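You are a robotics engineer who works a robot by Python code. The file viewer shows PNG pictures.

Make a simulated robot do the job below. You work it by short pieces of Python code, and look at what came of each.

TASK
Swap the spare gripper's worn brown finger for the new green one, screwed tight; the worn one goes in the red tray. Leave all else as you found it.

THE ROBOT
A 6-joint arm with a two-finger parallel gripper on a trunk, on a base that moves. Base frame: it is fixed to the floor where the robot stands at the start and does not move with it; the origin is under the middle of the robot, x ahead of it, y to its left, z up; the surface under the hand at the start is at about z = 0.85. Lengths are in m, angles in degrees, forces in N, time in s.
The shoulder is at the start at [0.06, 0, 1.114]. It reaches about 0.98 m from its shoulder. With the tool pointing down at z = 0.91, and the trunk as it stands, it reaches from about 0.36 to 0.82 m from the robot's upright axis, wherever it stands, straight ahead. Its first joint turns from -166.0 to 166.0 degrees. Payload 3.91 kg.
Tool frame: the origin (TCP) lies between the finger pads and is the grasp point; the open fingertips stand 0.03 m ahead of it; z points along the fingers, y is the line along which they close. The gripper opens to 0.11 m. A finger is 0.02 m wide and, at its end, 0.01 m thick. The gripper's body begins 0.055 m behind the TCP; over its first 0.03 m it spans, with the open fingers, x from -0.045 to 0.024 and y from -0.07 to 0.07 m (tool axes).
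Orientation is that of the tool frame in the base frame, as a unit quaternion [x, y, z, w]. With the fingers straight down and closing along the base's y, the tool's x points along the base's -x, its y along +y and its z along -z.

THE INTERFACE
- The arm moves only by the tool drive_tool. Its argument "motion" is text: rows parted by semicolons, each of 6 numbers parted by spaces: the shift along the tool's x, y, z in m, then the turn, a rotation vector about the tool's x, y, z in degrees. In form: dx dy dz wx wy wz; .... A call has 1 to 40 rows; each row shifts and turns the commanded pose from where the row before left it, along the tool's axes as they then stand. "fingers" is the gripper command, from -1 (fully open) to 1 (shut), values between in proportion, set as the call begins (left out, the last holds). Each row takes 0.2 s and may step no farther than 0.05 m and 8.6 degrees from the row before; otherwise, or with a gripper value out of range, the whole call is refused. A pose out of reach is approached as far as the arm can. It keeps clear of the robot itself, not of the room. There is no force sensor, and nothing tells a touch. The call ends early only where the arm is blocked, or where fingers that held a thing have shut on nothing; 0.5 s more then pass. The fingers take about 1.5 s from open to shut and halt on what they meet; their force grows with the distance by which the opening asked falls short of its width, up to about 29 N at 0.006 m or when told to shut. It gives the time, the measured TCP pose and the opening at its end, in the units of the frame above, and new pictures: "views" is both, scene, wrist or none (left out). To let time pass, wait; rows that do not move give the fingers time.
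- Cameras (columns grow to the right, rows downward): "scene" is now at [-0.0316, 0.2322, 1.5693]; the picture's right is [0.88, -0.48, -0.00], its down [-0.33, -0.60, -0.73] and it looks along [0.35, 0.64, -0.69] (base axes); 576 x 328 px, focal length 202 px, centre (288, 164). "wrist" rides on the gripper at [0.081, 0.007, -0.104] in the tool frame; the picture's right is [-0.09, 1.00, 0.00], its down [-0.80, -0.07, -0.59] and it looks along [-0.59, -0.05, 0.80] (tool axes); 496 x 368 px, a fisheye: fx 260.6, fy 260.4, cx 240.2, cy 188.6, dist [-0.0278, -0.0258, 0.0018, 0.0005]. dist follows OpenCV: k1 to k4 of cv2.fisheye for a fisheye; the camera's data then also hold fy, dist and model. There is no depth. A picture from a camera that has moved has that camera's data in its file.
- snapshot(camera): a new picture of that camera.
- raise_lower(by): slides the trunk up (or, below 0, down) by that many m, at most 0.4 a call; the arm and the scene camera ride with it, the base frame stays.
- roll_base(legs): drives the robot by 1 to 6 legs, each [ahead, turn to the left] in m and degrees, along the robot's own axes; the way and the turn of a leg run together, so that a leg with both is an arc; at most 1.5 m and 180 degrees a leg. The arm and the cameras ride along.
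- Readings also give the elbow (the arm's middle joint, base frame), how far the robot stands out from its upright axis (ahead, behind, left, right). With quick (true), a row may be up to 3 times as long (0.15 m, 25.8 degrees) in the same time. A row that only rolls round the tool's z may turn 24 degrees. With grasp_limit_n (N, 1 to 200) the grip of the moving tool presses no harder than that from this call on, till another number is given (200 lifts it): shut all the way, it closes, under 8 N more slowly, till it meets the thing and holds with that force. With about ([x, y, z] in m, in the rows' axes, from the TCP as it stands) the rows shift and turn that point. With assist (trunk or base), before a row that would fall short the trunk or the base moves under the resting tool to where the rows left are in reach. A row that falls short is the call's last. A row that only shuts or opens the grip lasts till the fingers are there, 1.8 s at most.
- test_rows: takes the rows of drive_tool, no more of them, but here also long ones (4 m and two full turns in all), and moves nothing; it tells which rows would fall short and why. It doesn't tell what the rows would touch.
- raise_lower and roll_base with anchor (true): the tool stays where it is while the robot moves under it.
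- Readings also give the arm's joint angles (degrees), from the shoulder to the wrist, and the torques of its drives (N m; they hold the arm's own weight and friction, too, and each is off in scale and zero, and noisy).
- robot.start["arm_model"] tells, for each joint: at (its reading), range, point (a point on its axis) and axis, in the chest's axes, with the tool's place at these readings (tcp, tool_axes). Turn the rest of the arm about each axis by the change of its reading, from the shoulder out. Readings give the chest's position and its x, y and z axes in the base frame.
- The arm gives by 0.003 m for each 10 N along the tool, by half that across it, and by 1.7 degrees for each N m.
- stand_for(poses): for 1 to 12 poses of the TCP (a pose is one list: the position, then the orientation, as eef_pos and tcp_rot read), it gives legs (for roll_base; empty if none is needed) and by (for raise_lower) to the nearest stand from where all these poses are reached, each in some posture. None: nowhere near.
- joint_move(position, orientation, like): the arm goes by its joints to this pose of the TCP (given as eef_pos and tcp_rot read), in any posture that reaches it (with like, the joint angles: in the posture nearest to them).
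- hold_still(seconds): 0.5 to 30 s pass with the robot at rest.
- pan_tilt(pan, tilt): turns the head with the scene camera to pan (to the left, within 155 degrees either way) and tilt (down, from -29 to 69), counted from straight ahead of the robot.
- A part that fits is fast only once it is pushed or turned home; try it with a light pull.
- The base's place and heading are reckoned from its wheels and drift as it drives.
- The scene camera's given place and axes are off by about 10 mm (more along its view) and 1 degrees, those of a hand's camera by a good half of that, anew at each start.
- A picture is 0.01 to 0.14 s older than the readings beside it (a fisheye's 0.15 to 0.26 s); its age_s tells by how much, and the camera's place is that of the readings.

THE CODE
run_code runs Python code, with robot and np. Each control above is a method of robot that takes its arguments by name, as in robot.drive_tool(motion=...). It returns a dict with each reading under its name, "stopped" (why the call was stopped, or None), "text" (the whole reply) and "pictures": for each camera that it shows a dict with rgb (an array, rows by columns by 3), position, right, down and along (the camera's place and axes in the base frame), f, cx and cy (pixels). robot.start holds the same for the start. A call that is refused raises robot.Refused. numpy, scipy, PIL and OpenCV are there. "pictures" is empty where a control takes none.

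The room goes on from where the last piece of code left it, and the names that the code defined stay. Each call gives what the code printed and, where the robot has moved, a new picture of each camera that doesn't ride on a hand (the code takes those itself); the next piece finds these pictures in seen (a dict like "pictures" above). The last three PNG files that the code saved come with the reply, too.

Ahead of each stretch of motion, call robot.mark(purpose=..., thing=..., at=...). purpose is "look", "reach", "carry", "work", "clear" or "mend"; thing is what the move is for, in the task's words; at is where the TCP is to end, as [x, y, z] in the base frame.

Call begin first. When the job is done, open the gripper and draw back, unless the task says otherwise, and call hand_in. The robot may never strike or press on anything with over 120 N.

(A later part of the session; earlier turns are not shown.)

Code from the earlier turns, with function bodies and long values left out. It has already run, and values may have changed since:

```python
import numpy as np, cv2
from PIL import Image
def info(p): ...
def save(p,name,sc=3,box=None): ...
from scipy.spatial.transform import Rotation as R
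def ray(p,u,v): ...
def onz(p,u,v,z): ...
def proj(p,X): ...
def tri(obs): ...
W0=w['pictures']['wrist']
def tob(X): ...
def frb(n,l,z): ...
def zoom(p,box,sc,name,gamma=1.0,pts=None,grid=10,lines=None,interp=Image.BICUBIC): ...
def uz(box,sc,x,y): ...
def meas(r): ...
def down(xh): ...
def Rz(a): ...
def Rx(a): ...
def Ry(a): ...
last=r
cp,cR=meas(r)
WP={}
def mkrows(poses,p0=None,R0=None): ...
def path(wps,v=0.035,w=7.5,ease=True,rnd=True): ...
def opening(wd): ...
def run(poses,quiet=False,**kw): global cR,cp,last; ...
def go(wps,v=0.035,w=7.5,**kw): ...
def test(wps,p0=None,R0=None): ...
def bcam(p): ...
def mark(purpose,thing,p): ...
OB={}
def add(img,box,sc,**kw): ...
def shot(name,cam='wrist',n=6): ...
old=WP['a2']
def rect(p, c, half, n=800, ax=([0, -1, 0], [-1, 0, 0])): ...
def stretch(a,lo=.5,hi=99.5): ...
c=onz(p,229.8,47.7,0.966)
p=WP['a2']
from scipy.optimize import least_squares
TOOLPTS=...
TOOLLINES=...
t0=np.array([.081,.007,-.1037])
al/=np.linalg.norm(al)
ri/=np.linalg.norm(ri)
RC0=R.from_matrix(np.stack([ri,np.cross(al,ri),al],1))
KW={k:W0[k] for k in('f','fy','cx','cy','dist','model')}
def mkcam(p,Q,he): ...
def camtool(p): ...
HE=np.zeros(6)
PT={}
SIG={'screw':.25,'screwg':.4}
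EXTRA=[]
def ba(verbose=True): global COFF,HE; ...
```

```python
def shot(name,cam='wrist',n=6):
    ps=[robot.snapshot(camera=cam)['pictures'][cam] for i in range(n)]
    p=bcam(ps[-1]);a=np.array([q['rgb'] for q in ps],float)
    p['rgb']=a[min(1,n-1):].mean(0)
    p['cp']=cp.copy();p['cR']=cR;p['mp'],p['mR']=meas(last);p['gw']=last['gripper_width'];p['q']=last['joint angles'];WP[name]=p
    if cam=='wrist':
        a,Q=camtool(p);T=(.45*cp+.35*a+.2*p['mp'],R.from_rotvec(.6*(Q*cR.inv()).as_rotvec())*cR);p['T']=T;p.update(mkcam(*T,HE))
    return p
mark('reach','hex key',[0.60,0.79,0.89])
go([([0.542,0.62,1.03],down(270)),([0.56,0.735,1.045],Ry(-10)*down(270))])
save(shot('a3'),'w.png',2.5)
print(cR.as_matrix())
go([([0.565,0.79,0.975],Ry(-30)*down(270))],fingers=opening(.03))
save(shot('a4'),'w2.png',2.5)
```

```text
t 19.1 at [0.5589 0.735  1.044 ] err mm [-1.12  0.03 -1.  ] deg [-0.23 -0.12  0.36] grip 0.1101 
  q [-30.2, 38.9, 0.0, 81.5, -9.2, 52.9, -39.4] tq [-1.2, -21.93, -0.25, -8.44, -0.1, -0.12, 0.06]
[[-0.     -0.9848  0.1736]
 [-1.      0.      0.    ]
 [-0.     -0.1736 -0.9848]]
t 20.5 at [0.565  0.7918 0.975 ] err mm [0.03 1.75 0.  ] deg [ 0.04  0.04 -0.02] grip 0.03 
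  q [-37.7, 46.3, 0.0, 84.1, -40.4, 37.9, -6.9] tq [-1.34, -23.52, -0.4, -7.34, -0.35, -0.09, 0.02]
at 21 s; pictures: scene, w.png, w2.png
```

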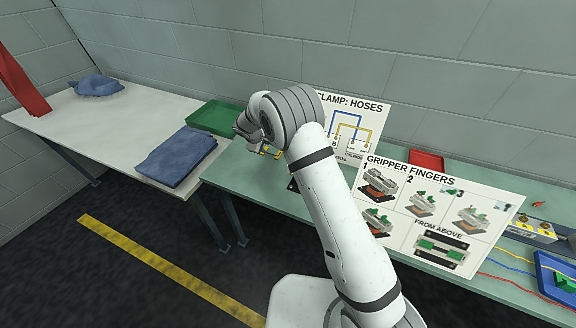

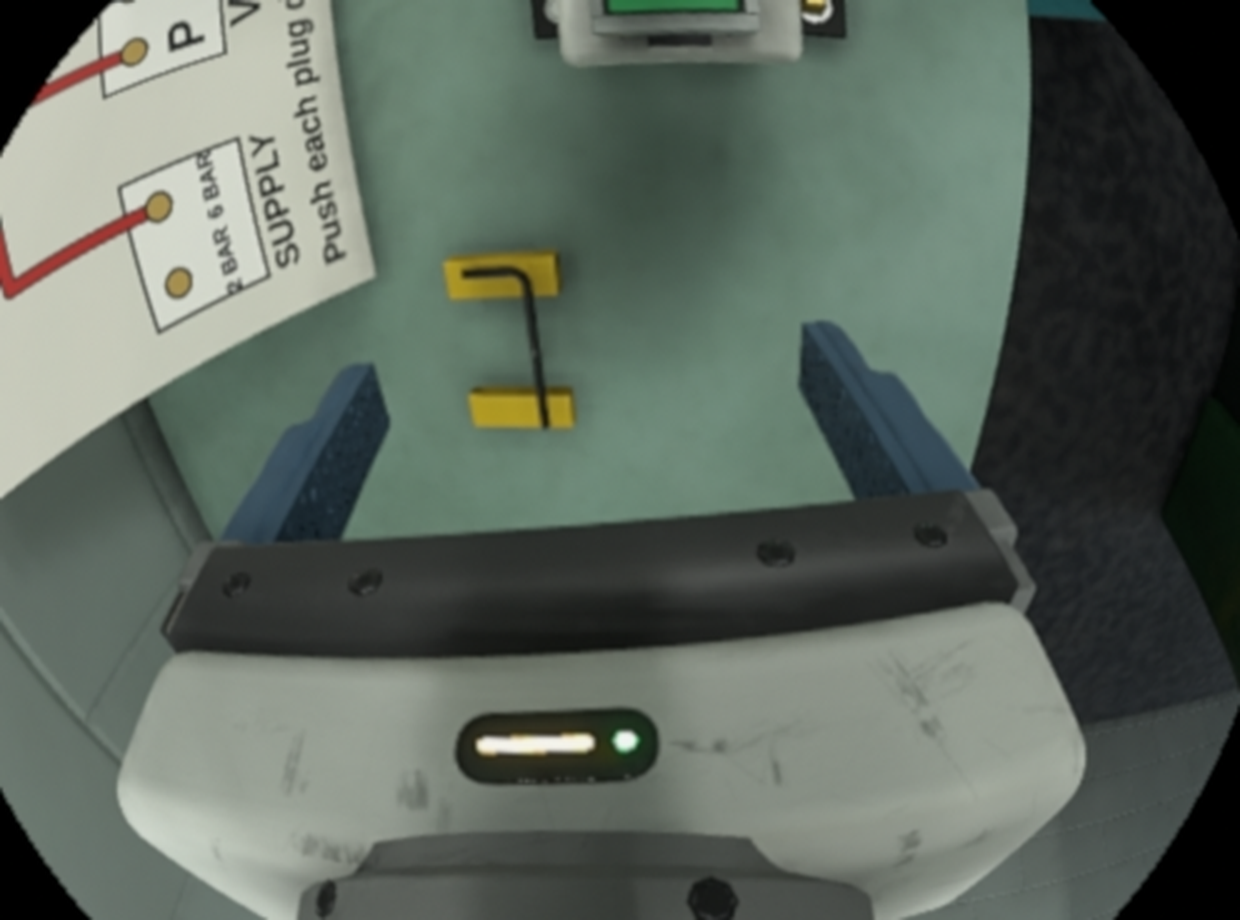

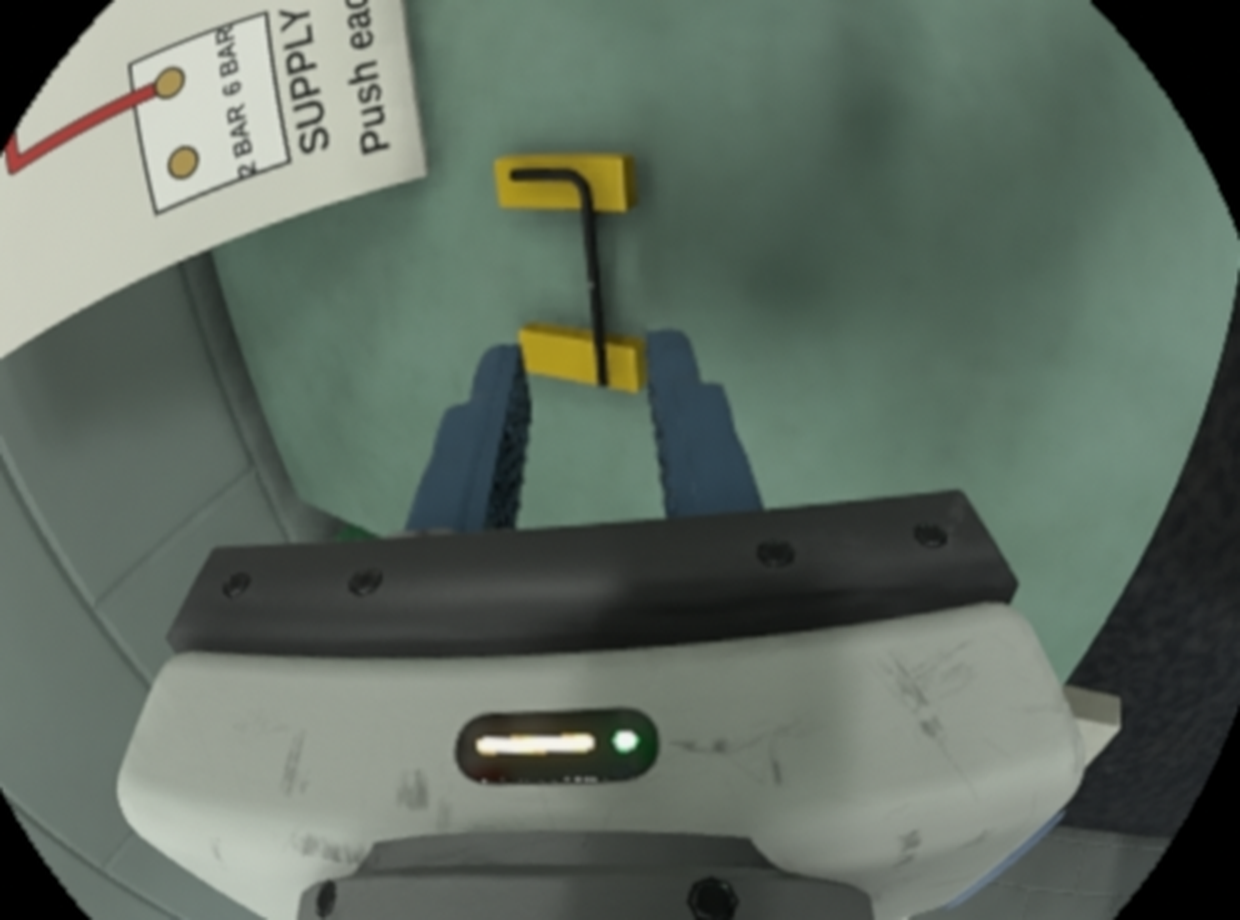

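```python
zoom(WP['a3'],(140,0,350,180),6,'w.png',.6)
zoom(WP['a4'],(160,50,300,180),9,'w2.png',.5)
def blob(p,u,v,r,fn):
    a=np.asarray(p['rgb'],float);yy,xx=np.mgrid[:a.shape[0],:a.shape[1]]
    for i in range(4):
        m=np.hypot(xx-u,yy-v)<r;f=fn(a)[m];lo,hi=np.percentile(f,[15,90]);w=np.clip((f-lo)/(hi-lo)-.3,0,.4)
        u,v=(w*xx[m]).sum()/w.sum(),(w*yy[m]).sum()/w.sum()
    return u,v
for k,o in dict(d2={'a3':(178,283),'a4':(183,162)},d6={'a3':(158,206),'a4':(169,82)}).items():
    for i,(u,v) in o.items(): print(k,i,blob(WP[i],u/2.5-.5,v/2.5-.5,9,lambda a:-a[...,2]),u/2.5-.5,v/2.5-.5)
```

```text
d2 a3 (np.float64(71.00863316790738), np.float64(112.75779225255033)) 70.7 112.7
d2 a4 (np.float64(72.82406851049184), np.float64(64.59564575688809)) 72.7 64.3
d6 a3 (np.float64(61.502413288250345), np.float64(83.00926497992359)) 62.7 81.9
d6 a4 (np.float64(66.20437795679642), np.float64(33.1883710031705)) 67.1 32.3
at 21 s; pictures: w.png, w2.png
```

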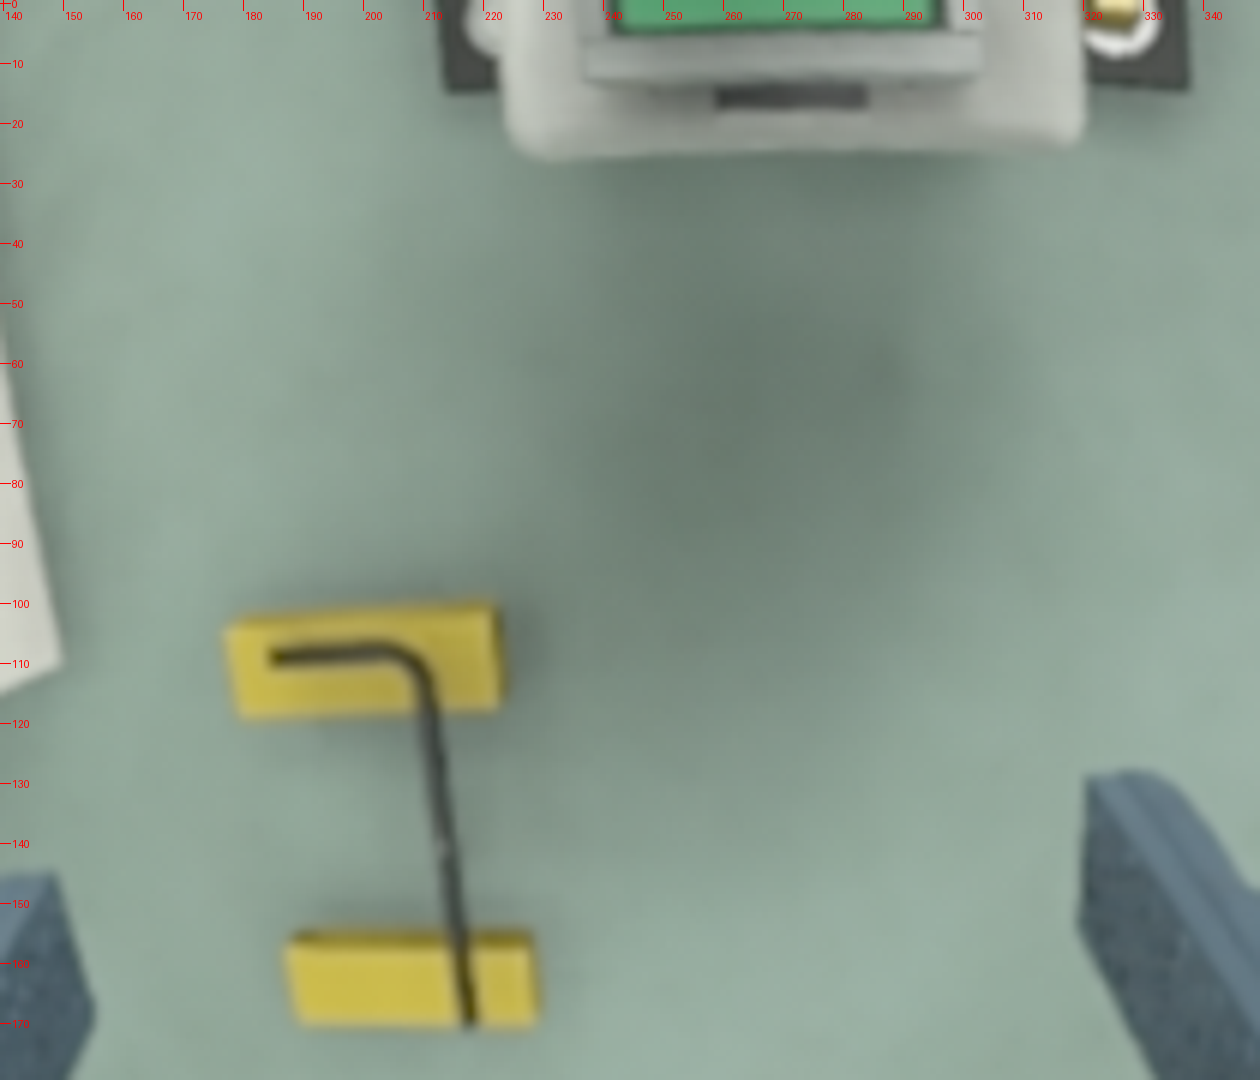

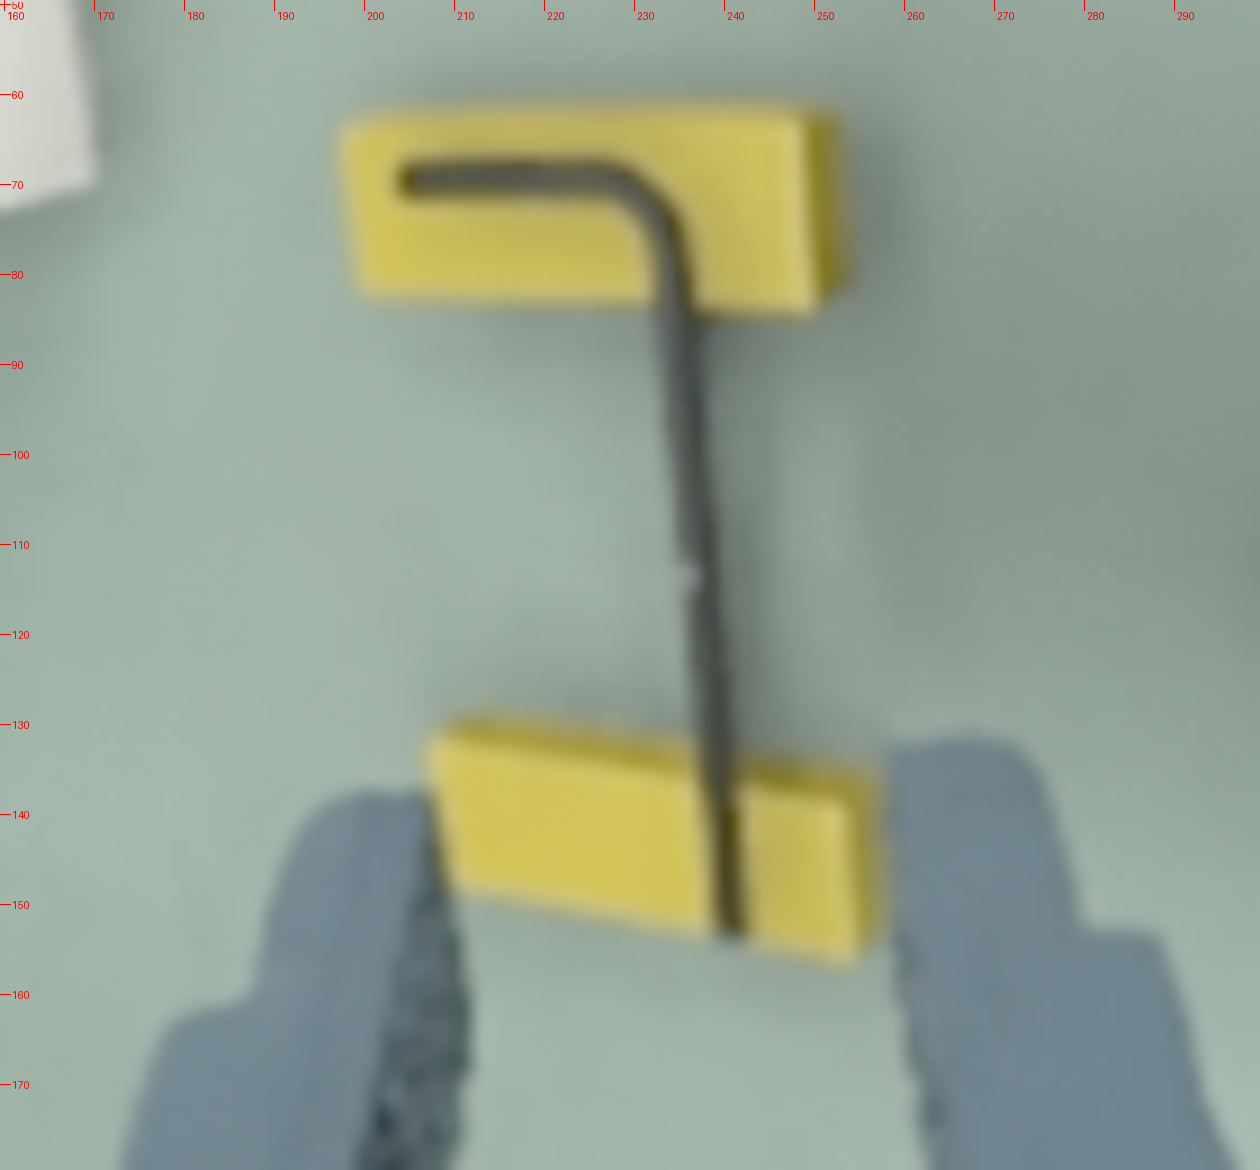

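```python
add('a3',(140,0),6,plL=(1191,92),plBL=(446,94),p2=(65,666),ktip=(269,657),kend=(471,1026),r1BR=(223,624),r1BL=(238,720),r1FR=(492,603),r1FL=(502,712),r2BR=(284,944),r2BL=(299,1026),r2FR=(532,945),r2FL=(541,1029),gfFO=(935,29),gfBO=(622,34))
add('a4',(160,50),9,p2=(101,189),ktip=(397,181),kend=(732,936),r1BR=(336,122),r1BL=(358,298),r1FR=(803,110),r1FL=(817,318),r2BR=(424,733),r2FR=(847,799),r2FL=(859,968),r2BL=(450,890))
add('a0',(170,60),8,ktip=(1142,966),r1BR=(1103,985),r1BL=(1178,996))
OB['d2']={'a3':(71.0,112.76),'a4':(72.82,64.6)}
TOOLPTS+=[([.01,-.015,.03],uz((160,50),9,432,789)),([.01,.015,.03],uz((160,50),9,887,742))]
EXTRA=[lambda P:np.array([P[k][2]-P['r1BR'][2] for k in('r1BL','r1FR','r1FL','r2BR','r2BL','r2FR','r2FL')])/.0003,
 lambda P:np.array([P[k][2]-P['r1BR'][2]-.002 for k in('ktip','kend')])/.0005,
 lambda P:np.array([P[k][2]-P['plF'][2] for k in('plL','plBL')])/.0003,
 lambda P:np.array([P[k][2]-P['bfFO'][2] for k in('bfBO','bfFI','bfBI','gfFO','gfBO')])/.0003,
 lambda P:np.array([P[k][2]-P['gtFO'][2] for k in('gtBO','gtFI','gtBI')])/.0003,
 lambda P:(P['screw'][2]-P['screwg'][2])/.001]
ba()
```

```text
he [ -5.2934   1.0515 -12.4586] [-1.033  -0.0168  0.3029] sd [0.3855 0.4424 0.5847] [0.1189 0.1253 0.1482] cost 45.89720506039171 290
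tool res [-0.1 -0.1  0.2  1.4 -0.3 -0.6 -0.8  0.7  1.5 -0.9 -1.3 -0.1 -0.4  1.1
  1.1 -1.3]
a0 -cmd [-0.24  0.13  0.22] [0.03 0.01 0.04] -cam [-0.35  0.15 -0.37] [ 0.02  0.03 -0.03] -eef [-0.24  0.13  0.22]
a1 -cmd [ 0.78 -0.22  0.29] [ 0.04  0.1  -0.18] -cam [-0.61  0.01 -0.36] [ 0.02 -0.07  0.09] -eef [0.63 1.49 0.49]
a2 -cmd [ 0.11 -0.24 -0.38] [ 0.01 -0.02 -0.04] -cam [ 0.24 -0.13  0.3 ] [-0.01 -0.    0.04] -eef [ 0.14  1.03 -1.38]
a3 -cmd [-0.27 -0.49 -0.4 ] [-0.16 -0.16  0.2 ] -cam [ 0.19 -0.1  -0.18] [-0.01  0.09 -0.02] -eef [ 0.85 -0.52  0.6 ]
a4 -cmd [-0.43  0.34 -0.41] [0.02 0.08 0.03] -cam [-0.31 -0.44  1.1 ] [ 0.   -0.04 -0.06] -eef [-0.46 -1.41 -0.41]
screw [0.5372 0.5007 0.988 ] [0.5 0.5 1.2] {'a0': (-0.1, 0.0), 'a1': (0.1, 0.1), 'a2': (-0.0, -0.0)}
screwg [0.5393 0.6249 0.9881] [0.7 0.8 1.4] {'a0': (0.1, 0.0), 'a1': (-0.1, -0.1)}
plF [0.4664 0.484  0.8531] [0.8 0.7 1.5] {'a0': (-0.4, -0.2), 'a1': (-0.1, -0.2), 'a2': (-0.1, 0.4)}
plL [0.469  0.644  0.8531] [0.7 0.8 1.5] {'a0': (0.4, 0.3), 'a1': (0.2, 0.0), 'a2': (-0.3, -0.3), 'a3': (0.3, -0.2)}
boltR [0.4814 0.4989 0.8573] [1.1 0.9 6.7] {'a0': (-0.1, -0.1), 'a1': (0.0, 0.1)}
boltL [0.4837 0.6292 0.8564] [1.1 2.  5.6] {'a0': (-0.1, -0.1), 'a1': (-0.0, 0.1)}
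gtBO [0.5536 0.6057 1.012 ] [1.  1.1 1.8] {'a0': (-0.5, -0.1), 'a1': (0.2, 0.3)}
gtBI [0.5536 0.5925 1.012 ] [1.  1.  1.8] {'a0': (0.7, 0.0), 'a1': (-0.3, -0.3)}
gtFO [0.5227 0.6053 1.012 ] [0.8 1.  1.8] {'a0': (-0.5, 0.2), 'a1': (0.4, 0.1)}
gtFI [0.5226 0.5918 1.012 ] [0.8 1.  1.8] {'a0': (0.7, 0.3), 'a1': (-0.2, -0.5)}
gfFO [0.5233 0.6443 0.9807] [0.5 0.6 1. ] {'a0': (0.5, -0.3), 'a1': (0.4, 0.3), 'a3': (-0.2, -0.5)}
gfBO [0.5565 0.6441 0.9807] [0.6 0.6 1. ] {'a0': (0.1, 0.2), 'a1': (-0.6, 0.1), 'a3': (0.3, 0.1)}
bfFO [0.5206 0.4827 0.9807] [0.6 0.5 1. ] {'a0': (-0.2, -0.5), 'a1': (-1.2, 0.0), 'a2': (0.2, 0.4)}
bfBO [0.5534 0.482  0.9808] [0.6 0.6 1.1] {'a0': (-0.2, -0.4), 'a1': (0.1, -0.4), 'a2': (-0.2, 0.2)}
bfFI [0.5215 0.5194 0.9808] [0.5 0.5 1.1] {'a0': (0.1, -0.1), 'a1': (0.8, 0.5), 'a2': (-0.2, -0.5)}
slotF [0.5296 0.5918 0.9629] [0.5 0.9 1.5] {'a0': (-0.1, -0.2), 'a1': (-0.0, 0.3), 'a2': (0.1, -0.1)}
slotB [0.5473 0.5927 0.9607] [0.6 1.  1.7] {'a0': (0.2, 0.2), 'a1': (-0.2, 0.4), 'a2': (0.3, -0.3)}
bfBI [0.5542 0.5192 0.9807] [0.6 0.5 1.1] {'a1': (-0.4, -0.2), 'a2': (0.1, 0.2)}
plBL [0.6093 0.6418 0.853 ] [0.8 0.9 1.5] {'a2': (-0.2, 0.1), 'a3': (0.2, -0.1)}
p2 [0.7145 0.7568 0.8543] [3.2 1.3 3.8] {'a3': (-0.0, 0.2), 'a4': (0.0, -0.1)}
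ktip [0.66   0.7565 0.8633] [1.8 1.  2.6] {'a3': (-0.4, 0.1), 'a4': (0.3, -0.2), 'a0': (0.2, -0.0)}
kend [0.6276 0.8485 0.8633] [1.6 1.9 2.6] {'a3': (-0.2, -0.5), 'a4': (0.1, 0.4)}
r1BR [0.6694 0.749  0.8613] [1.8 1.  2.5] {'a3': (0.1, 0.3), 'a4': (-0.2, -0.5), 'a0': (0.5, 0.0)}
r1BL [0.67   0.7711 0.8613] [1.9 1.1 2.5] {'a3': (0.2, 0.0), 'a4': (-0.1, 0.0), 'a0': (-0.1, 0.2)}
r1FR [0.6104 0.7495 0.8613] [1.2 0.9 2.5] {'a3': (-0.0, 0.7), 'a4': (0.1, -0.5)}
r1FL [0.611  0.7725 0.8613] [1.3 1.1 2.5] {'a3': (-0.0, -0.1), 'a4': (0.0, 0.1)}
r2BR [0.6705 0.8278 0.8613] [2.  1.6 2.5] {'a3': (0.0, -0.1), 'a4': (-0.0, 0.1)}
r2BL [0.6709 0.8504 0.8613] [2.  1.9 2.5] {'a3': (0.3, -0.3), 'a4': (-0.3, 0.2)}
r2FR [0.6116 0.8286 0.8613] [1.4 1.6 2.6] {'a3': (-0.5, -0.2), 'a4': (0.4, 0.2)}
r2FL [0.6118 0.8508 0.8613] [1.4 1.9 2.6] {'a3': (-0.3, -0.3), 'a4': (0.2, 0.3)}
d2 [0.7702 0.7139 0.9461] [3.3 1.  2.2] {'a3': (-0.0, 0.1), 'a4': (0.0, -0.1)}
at 21 s; pictures: none, as the robot has not moved
```

```python
def linefit(p,a,b,n=12,hw=5,fn=lambda x:-x.sum(-1)):
    # subpixel centres of a dark bar between pixel a and b
    a=np.array(a,float);b=np.array(b,float);d=(b-a)/np.linalg.norm(b-a);m=np.array([-d[1],d[0]]);t=np.linspace(-hw,hw,81);out=[]
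    im=fn(np.asarray(p['rgb'],np.float32)).astype(np.float32)
    for s_ in np.linspace(0,1,n):
        c=a+(b-a)*s_;uv=(c+t[:,None]*m).astype(np.float32)
        f=cv2.remap(im,uv[None,:,0],uv[None,:,1],cv2.INTER_CUBIC)[0];k=f.argmax()
        l=np.where(f>(f[k]+f[0])/2)[0][0];h=np.where(f>(f[k]+f[-1])/2)[0][-1]
        out.append(np.r_[c+m*(t[l]+t[h])/2,t[h]-t[l]])
    return np.array(out)
for i,a,b in [('a4',(234.2,81),(240.6,151)),('a3',(210.5,116),(217.8,168))]:
    o=linefit(WP[i],a,b);X=np.array([onz(WP[i],u,v,.8625) for u,v,_ in o]);c=np.polyfit(X[:,1]-.812,X[:,0],1);print(i,c,np.degrees(c[0]),o[:,2].mean())
RK=Rz(-0.5)*Ry(-30)*down(270)
kg=np.array([0.6277,0.812,0.8625])
p=kg-RK.apply([0,0,.027+.02])
go([(p,RK)],v=.03,fingers=opening(.012))
save(shot('a5'),'w.png',2.5)
zoom(WP['a5'],(160,35,300,180),8,'w2.png',.5)
```

```text
a4 [0.0202 0.6273] 1.1558211912783103 4.291666666666667
a3 [0.0188 0.627 ] 1.0745699278177032 3.5104166666666665
t 22.0 at [0.6036 0.812  0.903 ] err mm [-0.61 -0.25 -0.2 ] deg [-0.04  0.18 -0.07] grip 0.0118 
  q [-36.1, 57.9, 0.0, 73.0, -40.6, 37.1, -7.5] tq [-1.37, -25.55, -0.43, -7.58, -0.46, -0.09, 0.12]
at 22 s; pictures: scene, w.png, w2.png
```

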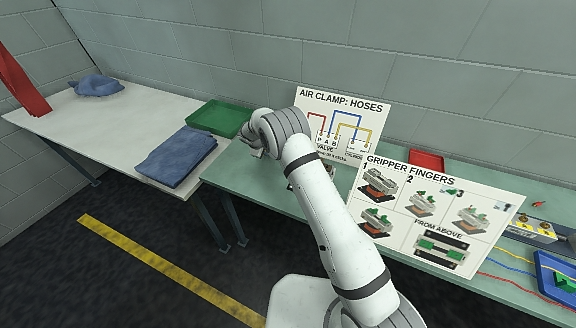

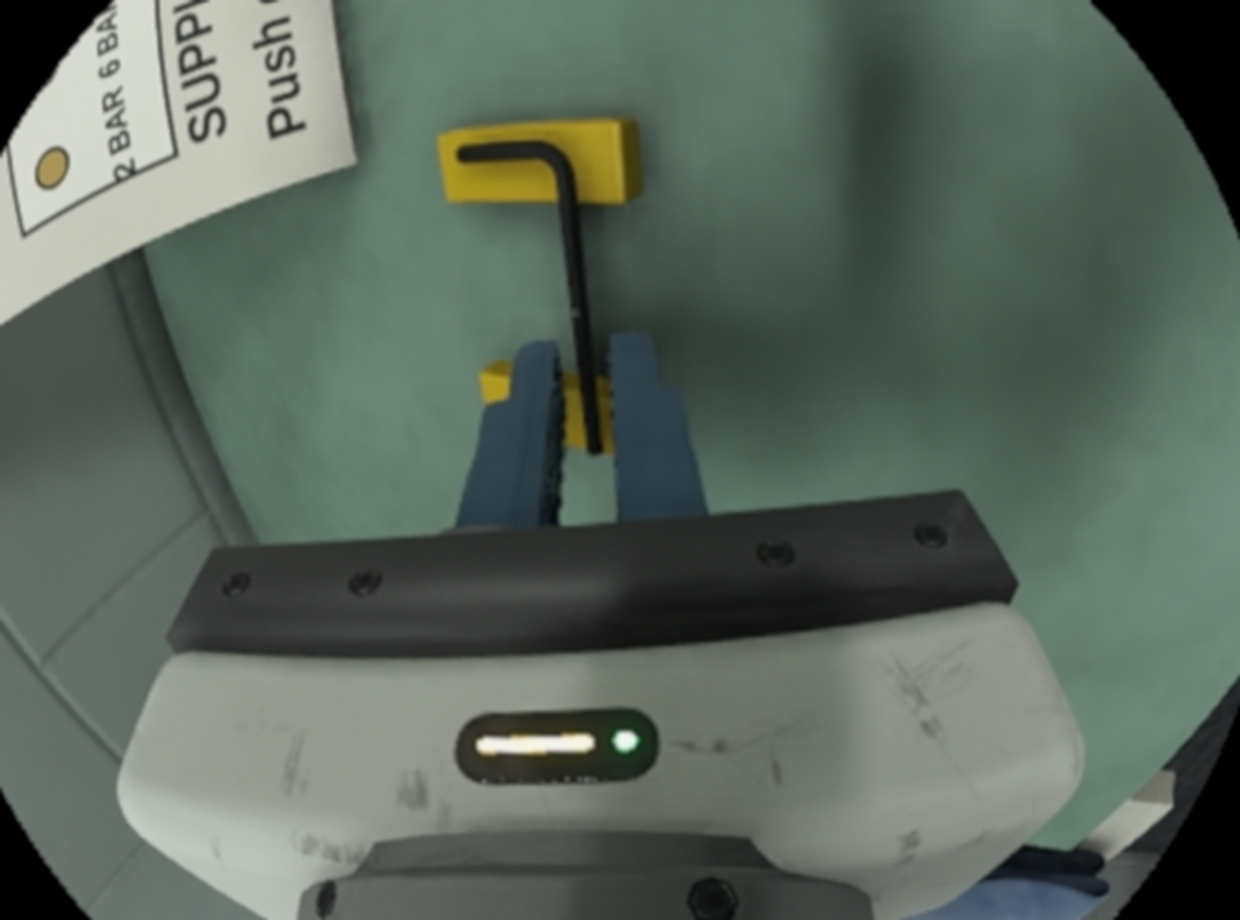

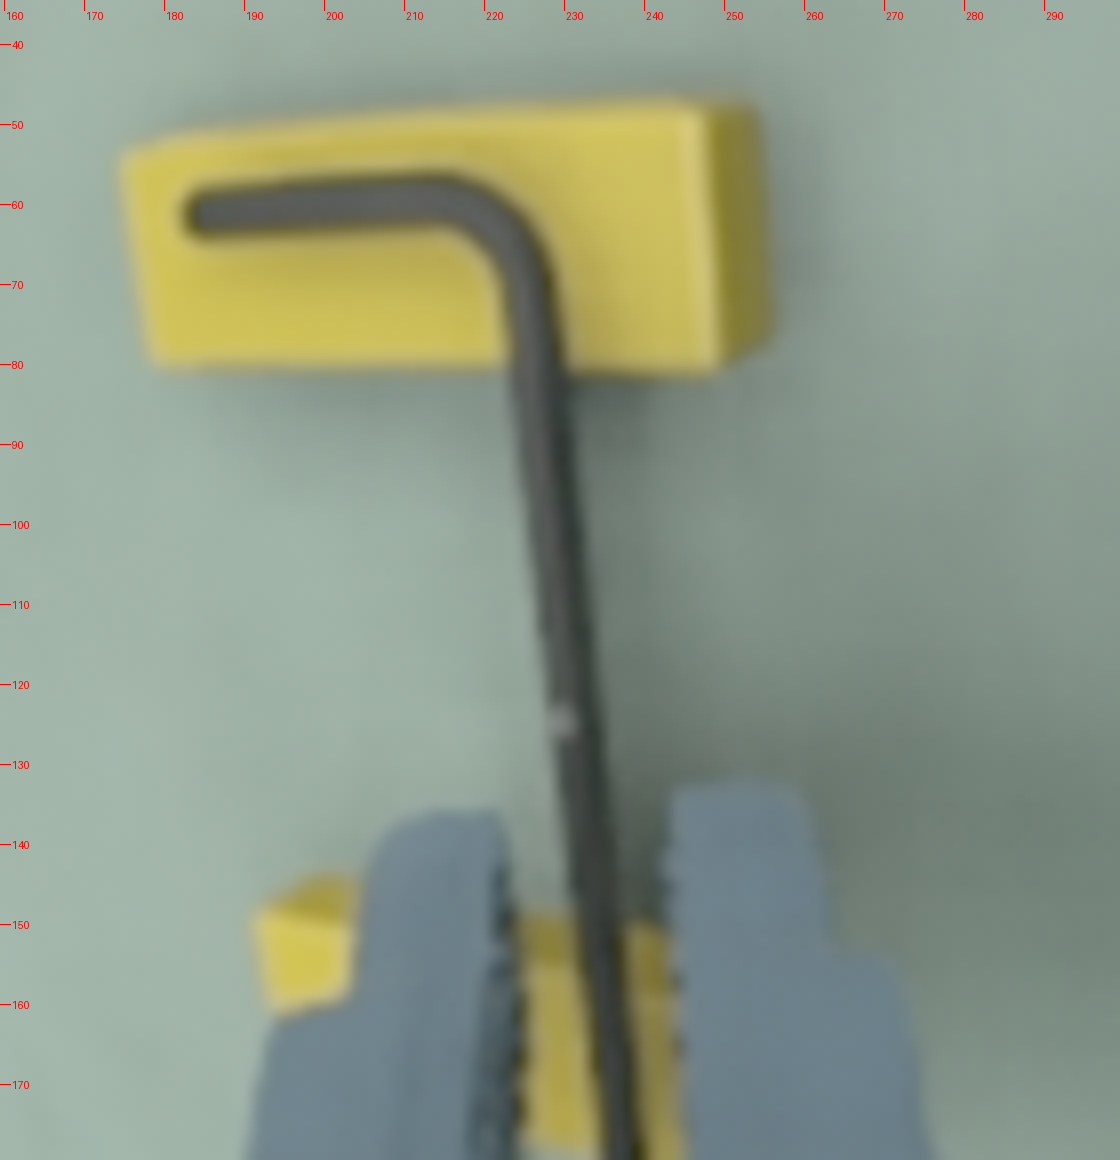

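```python
add('a5',(160,35),8,ktip=(183,215),r1BR=(116,150),r1BL=(148,372),r1FR=(704,100),r1FL=(724,377),r2BR=(250,912),r1FLb=(779,340),r1FRb=(760,100),spot=(561,720))
add('a4',(160,50),9,r1FLb=(852,292),r1FRb=(840,108),spot=(685,577))
add('a3',(140,0),6,spot=(444,850))
OB['d2']['a5']=blob(WP['a5'],20.4,66.5,11,lambda a:-a[...,2])
OB['p2']['a5']=(357/2.5-.5,163/2.5-.5)
OB['kend']['a5']=(596/2.5-.5,453/2.5-.5)
TOOLPTS+=[([.01,-.006,.03],uz((160,35),8,503,809)),([.01,.006,.03],uz((160,35),8,668,787))]
EXTRA.append(lambda P:np.r_[(P['r1FLb']-P['r1FL'])[:2],(P['r1FRb']-P['r1FR'])[:2],(P['r1FRb']-P['r1FLb'])[2]]/.0003)
SIG['d2']=.3
ba()
for i,a,b in [('a4',(234.2,81),(240.6,151)),('a3',(210.5,116),(217.8,168)),('a5',(226.3,76),(237.5,177))]:
    o=linefit(WP[i],a,b,hw=5.5);X=np.array([onz(WP[i],u,v,PT['ktip'][2]) for u,v,_ in o]);c=np.polyfit(X[:,1]-.812,X[:,0],1);print(i,c,np.degrees(c[0]),o[:,2].mean())
```

```text
he [ -5.3187   1.3514 -12.5894] [-0.9807  0.0149  0.3987] sd [0.3562 0.3823 0.5658] [0.1127 0.1142 0.133 ] cost 59.549325771586865 349
tool res [-0.   0.1  0.3  1.5 -0.4 -0.7 -0.9  0.6  1.4 -0.8 -1.4 -0.   0.8 -0.8
 -0.8  0.4 -0.4  1.2  1.  -1.4]
a0 -cmd [-0.19  0.21  0.21] [0.04 0.01 0.04] -cam [-0.31  0.23 -0.38] [ 0.03  0.03 -0.03] -eef [-0.19  0.21  0.21]
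a1 -cmd [ 0.75 -0.24  0.26] [ 0.05  0.11 -0.18] -cam [-0.64 -0.01 -0.4 ] [ 0.02 -0.06  0.09] -eef [0.59 1.46 0.46]
a2 -cmd [ 0.1  -0.35 -0.43] [ 0.   -0.02 -0.04] -cam [ 0.23 -0.24  0.25] [-0.01  0.01  0.04] -eef [ 0.13  0.92 -1.43]
a3 -cmd [-0.07 -0.71 -0.42] [-0.16 -0.17  0.18] -cam [ 0.4  -0.32 -0.2 ] [-0.01  0.09 -0.04] -eef [ 1.05 -0.73  0.58]
a4 -cmd [-0.24  0.23 -0.59] [0.03 0.1  0.01] -cam [-0.12 -0.56  0.92] [ 0.01 -0.03 -0.09] -eef [-0.27 -1.53 -0.59]
a5 -cmd [-0.5  -0.09 -0.31] [-0.03  0.13 -0.  ] -cam [-0.91  0.53  0.68] [-0.03 -0.04  0.01] -eef [ 0.11  0.16 -0.11]
screw [0.537  0.5006 0.9882] [0.5 0.4 1.2] {'a0': (-0.1, 0.0), 'a1': (0.1, 0.1), 'a2': (-0.0, -0.0)}
screwg [0.5392 0.6246 0.9883] [0.7 0.8 1.4] {'a0': (0.1, 0.0), 'a1': (-0.1, -0.1)}
plF [0.4663 0.4838 0.8531] [0.8 0.7 1.5] {'a0': (-0.3, -0.2), 'a1': (-0.1, -0.1), 'a2': (-0.1, 0.3)}
plL [0.4691 0.6438 0.853 ] [0.7 0.7 1.5] {'a0': (0.5, 0.3), 'a1': (0.2, 0.1), 'a2': (-0.3, -0.3), 'a3': (0.3, -0.2)}
boltR [0.4812 0.4987 0.8573] [1.1 0.9 6.7] {'a0': (-0.1, -0.1), 'a1': (0.0, 0.1)}
boltL [0.4838 0.629  0.8563] [1.1 2.  5.6] {'a0': (-0.1, -0.1), 'a1': (-0.0, 0.1)}
gtBO [0.5535 0.6055 1.0121] [1.  1.  1.8] {'a0': (-0.5, -0.1), 'a1': (0.2, 0.3)}
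gtBI [0.5535 0.5922 1.0122] [1.  1.  1.8] {'a0': (0.7, 0.0), 'a1': (-0.3, -0.3)}
gtFO [0.5227 0.6051 1.0121] [0.8 1.  1.8] {'a0': (-0.5, 0.2), 'a1': (0.4, 0.1)}
gtFI [0.5226 0.5916 1.0122] [0.8 1.  1.8] {'a0': (0.7, 0.3), 'a1': (-0.2, -0.5)}
gfFO [0.5233 0.6441 0.9808] [0.5 0.6 1. ] {'a0': (0.5, -0.3), 'a1': (0.4, 0.3), 'a3': (-0.2, -0.5)}
gfBO [0.5565 0.6438 0.9808] [0.6 0.6 1. ] {'a0': (0.1, 0.2), 'a1': (-0.5, 0.1), 'a3': (0.3, 0.1)}
bfFO [0.5204 0.4826 0.9809] [0.6 0.5 1. ] {'a0': (-0.2, -0.5), 'a1': (-1.2, 0.0), 'a2': (0.2, 0.4)}
bfBO [0.5532 0.4818 0.9809] [0.6 0.5 1.1] {'a0': (-0.2, -0.4), 'a1': (0.1, -0.5), 'a2': (-0.2, 0.2)}
bfFI [0.5214 0.5192 0.9809] [0.5 0.5 1. ] {'a0': (0.1, -0.1), 'a1': (0.8, 0.5), 'a2': (-0.2, -0.5)}
slotF [0.5296 0.5916 0.9629] [0.5 0.9 1.5] {'a0': (-0.1, -0.2), 'a1': (-0.0, 0.3), 'a2': (0.1, -0.1)}
slotB [0.5473 0.5925 0.9608] [0.6 1.  1.7] {'a0': (0.2, 0.2), 'a1': (-0.2, 0.4), 'a2': (0.3, -0.3)}
bfBI [0.554  0.519  0.9808] [0.6 0.5 1.1] {'a1': (-0.4, -0.2), 'a2': (0.1, 0.2)}
plBL [0.6095 0.6415 0.8531] [0.8 0.8 1.5] {'a2': (-0.2, 0.0), 'a3': (0.2, -0.0)}
p2 [0.7147 0.7558 0.8542] [2.3 0.8 2.3] {'a3': (0.1, -0.1), 'a4': (-0.1, -0.6), 'a5': (0.0, 0.5)}
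ktip [0.6612 0.7564 0.8623] [1.3 0.6 1.7] {'a3': (-0.6, 0.2), 'a4': (-0.0, -0.1), 'a0': (0.2, 0.1), 'a5': (0.4, -0.1)}
kend [0.6287 0.8489 0.8622] [1.2 1.4 1.7] {'a3': (-0.3, -0.5), 'a4': (-0.0, 0.3), 'a5': (0.1, 0.0)}
r1BR [0.6703 0.7493 0.8602] [1.4 0.6 1.6] {'a3': (0.2, 0.7), 'a4': (-0.0, -0.1), 'a0': (0.7, 0.0), 'a5': (-0.3, -0.5)}
r1BL [0.671  0.7713 0.8601] [1.4 0.7 1.7] {'a3': (0.3, 0.2), 'a4': (-0.0, 0.2), 'a0': (-0.1, 0.2), 'a5': (-0.1, -0.2)}
r1FR [0.6115 0.7504 0.8601] [0.9 0.6 1.7] {'a3': (-0.2, 1.5), 'a4': (-0.3, 0.5), 'a5': (0.2, 0.1)}
r1FL [0.6119 0.7723 0.8602] [0.9 0.7 1.7] {'a3': (-0.2, -0.3), 'a4': (-0.3, -0.3), 'a5': (0.3, -0.4)}
r2BR [0.6717 0.8283 0.8602] [1.5 1.1 1.7] {'a3': (0.0, 0.1), 'a4': (-0.1, 0.3), 'a5': (0.1, -0.3)}
r2BL [0.6721 0.8507 0.8602] [1.6 1.3 1.7] {'a3': (0.3, -0.2), 'a4': (-0.3, 0.2)}
r2FR [0.6124 0.8289 0.8602] [1.1 1.2 1.7] {'a3': (-0.5, -0.1), 'a4': (0.4, 0.1)}
r2FL [0.6127 0.8512 0.8602] [1.1 1.3 1.7] {'a3': (-0.3, -0.3), 'a4': (0.2, 0.2)}
d2 [0.7718 0.7132 0.9451] [1.4 0.7 0.9] {'a3': (-0.1, -0.1), 'a4': (0.1, -0.3), 'a5': (-0.1, 0.3)}
r1FLb [0.6119 0.772  0.851 ] [0.9 0.7 1.9] {'a5': (-0.1, 0.7), 'a4': (0.1, 0.1)}
r1FRb [0.6115 0.7508 0.8511] [0.9 0.6 1.9] {'a5': (0.0, -0.8), 'a4': (0.1, -0.4)}
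spot [0.6265 0.8006 0.867 ] [1.9 1.5 3.1] {'a5': (-0.1, 0.4), 'a4': (0.1, -0.1), 'a3': (-0.0, -0.6)}
a4 [0.0226 0.6276] 1.2966426471211763 4.342708333333333
a3 [0.0203 0.6276] 1.1623901008647577 3.5291666666666663
a5 [0.0219 0.6282] 1.2551576573896641 6.53125
at 22 s; pictures: none, as the robot has not moved
```

```python
RK=Rz(-1.25)*Ry(-30)*down(270)
kg=np.array([0.6282,0.812,0.8622])
PK=kg-RK.apply([0,0.0005,.0255])+np.array([.0003,0,.0003])
mark('reach','hex key',PK)
go([(PK,RK)],v=.006,fingers=opening(.0085))
shot('a6')
zoom(WP['a6'],(150,35,300,190),7,'w2.png',.5,pts=proj(WP['a6'],[PT[k] for k in('ktip','r1BR','r1BL','r1FR','r1FL','r2BR','r1FLb','r1FRb','spot','kend')]))
```

```text
t 23.6 at [0.6162 0.8119 0.8845] err mm [-0.02 -0.35 -0.33] deg [ 0.09 -0.11  0.32] grip 0.0081 
  q [-35.4, 60.6, 0.0, 70.6, -41.6, 36.5, -6.7] tq [-1.9, -25.92, -0.39, -7.63, -0.42, -0.11, 0.13]
at 24 s; pictures: scene, w2.png
```

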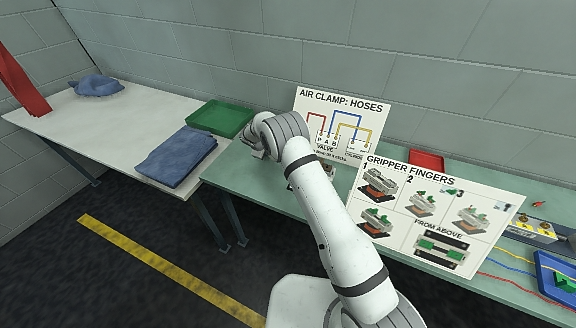

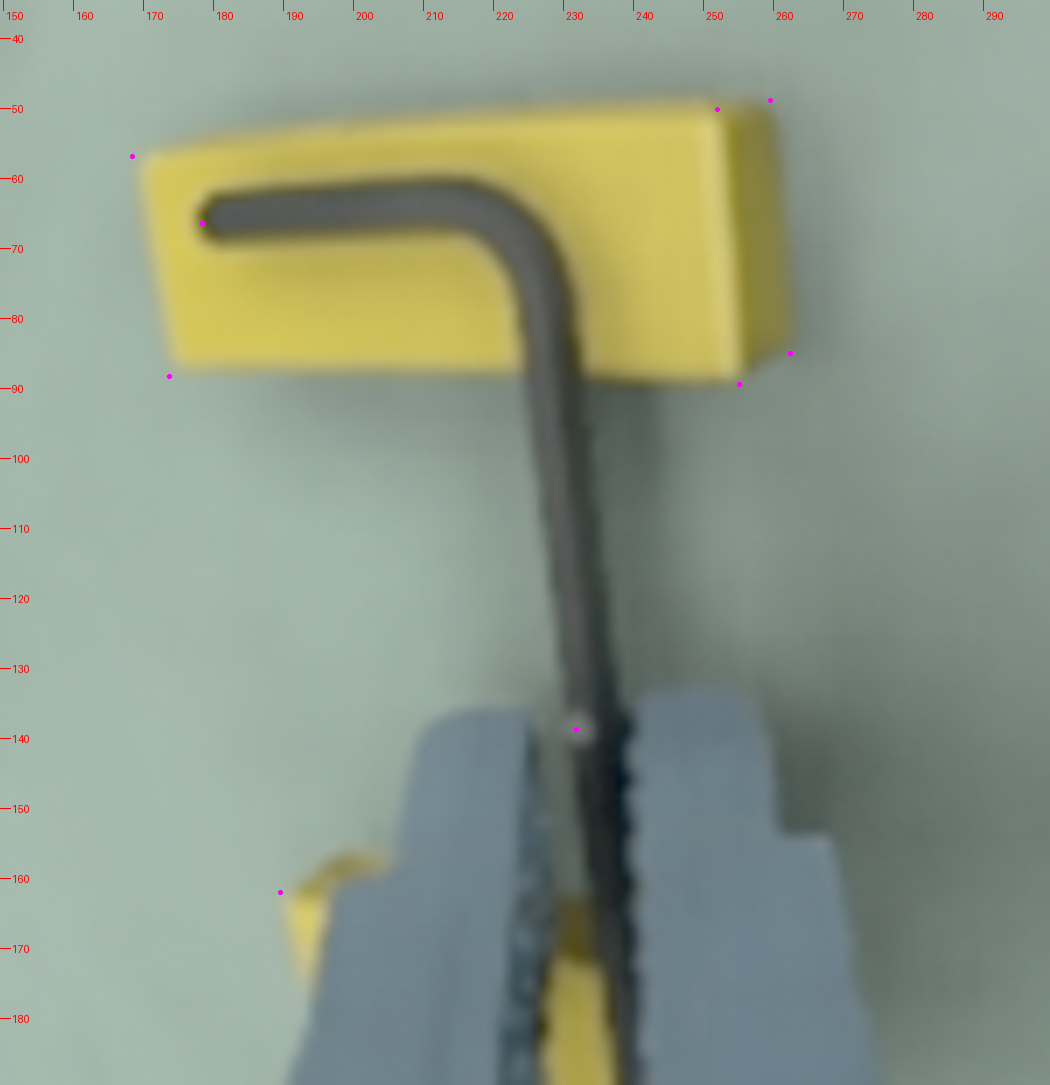

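```python
add('a6',(150,35),7,ktip=(196,219),r1BR=(134,154),r1BL=(172,371),r1FR=(723,103),r1FL=(743,383),r1FLb=(796,347),r1FRb=(774,104),spot=(579,727))
save(WP['a6'],'w.png',2.5)
import io,contextlib
def baq(keys):
    b=io.StringIO()
    with contextlib.redirect_stdout(b): ba()
    for l in b.getvalue().splitlines():
        if l.split()[0] in keys or l.startswith('he'): print(l)
baq(['a5','a6','ktip','kend','r1FLb','r1FL','spot'])
p,Q=WP['a6']['T'];print(Q.inv().apply([PT[k]-p for k in('ktip','kend','spot')]))
```

```text
he [ -5.3941   1.2996 -12.5747] [-0.9985  0.0371  0.3958] sd [0.3445 0.3623 0.559 ] [0.109  0.1086 0.1286] cost 65.33734904487282 383
a5 -cmd [-0.59 -0.21 -0.31] [-0.03  0.12  0.  ] -cam [-1.    0.41  0.68] [-0.03 -0.05  0.01] -eef [ 0.02  0.04 -0.11]
a6 -cmd [ 0.12 -0.07 -0.11] [ 0.08 -0.12  0.19] -cam [ 0.2   0.29 -0.13] [-0.04  0.07 -0.  ] -eef [0.14 0.28 0.23]
ktip [0.6611 0.7561 0.8626] [1.2 0.5 1.5] {'a3': (-0.8, 0.2), 'a4': (-0.3, -0.2), 'a0': (0.1, 0.2), 'a5': (0.0, -0.2), 'a6': (0.7, 0.1)}
kend [0.6285 0.8486 0.8625] [1.1 1.2 1.5] {'a3': (-0.3, -0.5), 'a4': (-0.0, 0.3), 'a5': (0.1, 0.0)}
r1FL [0.6117 0.7721 0.8605] [0.8 0.6 1.5] {'a3': (-0.2, -0.3), 'a4': (-0.3, -0.3), 'a5': (0.4, -0.4), 'a6': (0.0, -0.1)}
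r1FLb [0.6117 0.7717 0.8512] [0.8 0.6 1.7] {'a5': (0.1, 0.5), 'a4': (0.2, 0.0), 'a6': (-0.3, 0.3)}
spot [0.6265 0.8005 0.8669] [1.7 1.4 2.7] {'a5': (-0.0, 0.3), 'a4': (0.2, -0.1), 'a3': (-0.1, -0.6), 'a6': (-0.1, 0.0)}
[[ 0.0553 -0.0286  0.042 ]
 [-0.0366  0.0013  0.0251]
 [ 0.0115 -0.      0.0206]]
at 24 s; pictures: w.png
```

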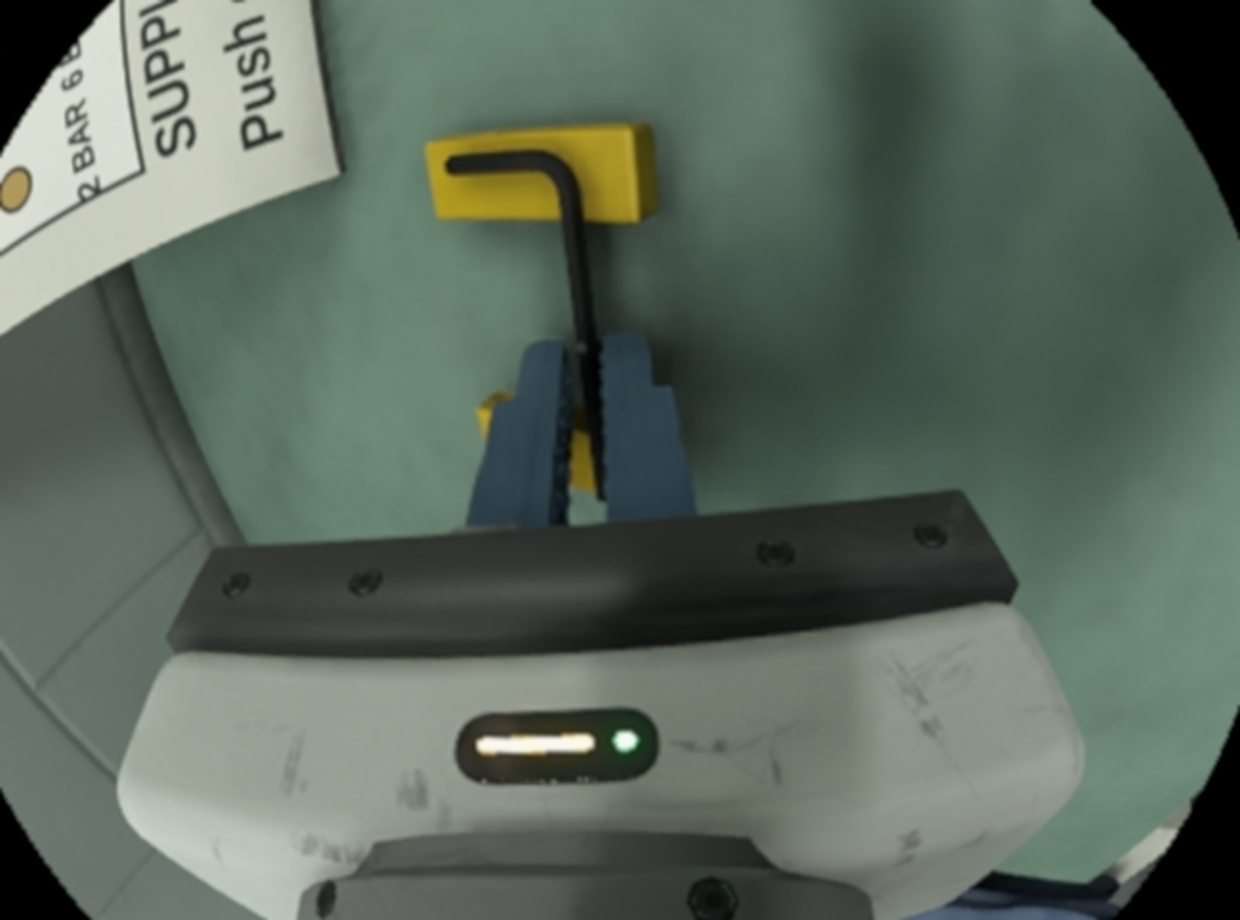

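```python
PK=cp+cR.apply([0,.0004,.001])
run([(PK,RK)]*5,fingers=1)
shot('a7')
mark('carry','hex key',[0.47,0.50,1.06])
go([(PK+[-.004,0,.04],RK)],v=.02)
shot('a8')
def pair(a,b,box,sc,name,gamma=.5,**kw):
    A=zoom(WP[a],box,sc,None,gamma,**kw);Bb=zoom(WP[b],box,sc,None,gamma,**kw);im=Image.new('RGB',(A.width*2,A.height));im.paste(A,(0,0));im.paste(Bb,(A.width,0));im.save(name)
pair('a7','a8',(160,40,280,210),6,'w.png')
```

```text
t 24.6 at [0.6164 0.8122 0.8841] err mm [ 0.03 -0.1   0.33] deg [ 0.24 -0.14  0.36] grip 0.0041 
  q [-35.4, 60.7, 0.0, 70.5, -41.5, 36.5, -6.7] tq [-1.63, -26.13, -0.26, -7.56, -0.33, 0.01, 0.07]
t 25.8 at [0.6118 0.8125 0.925 ] err mm [-0.58  0.22  1.23] deg [ 0.09 -0.11  0.32] grip 0.0041 
  q [-35.7, 56.7, 0.0, 71.6, -39.2, 38.8, -9.5] tq [-1.92, -25.61, -0.25, -7.63, -0.38, 0.01, 0.06]
at 26 s; pictures: scene, w.png
```

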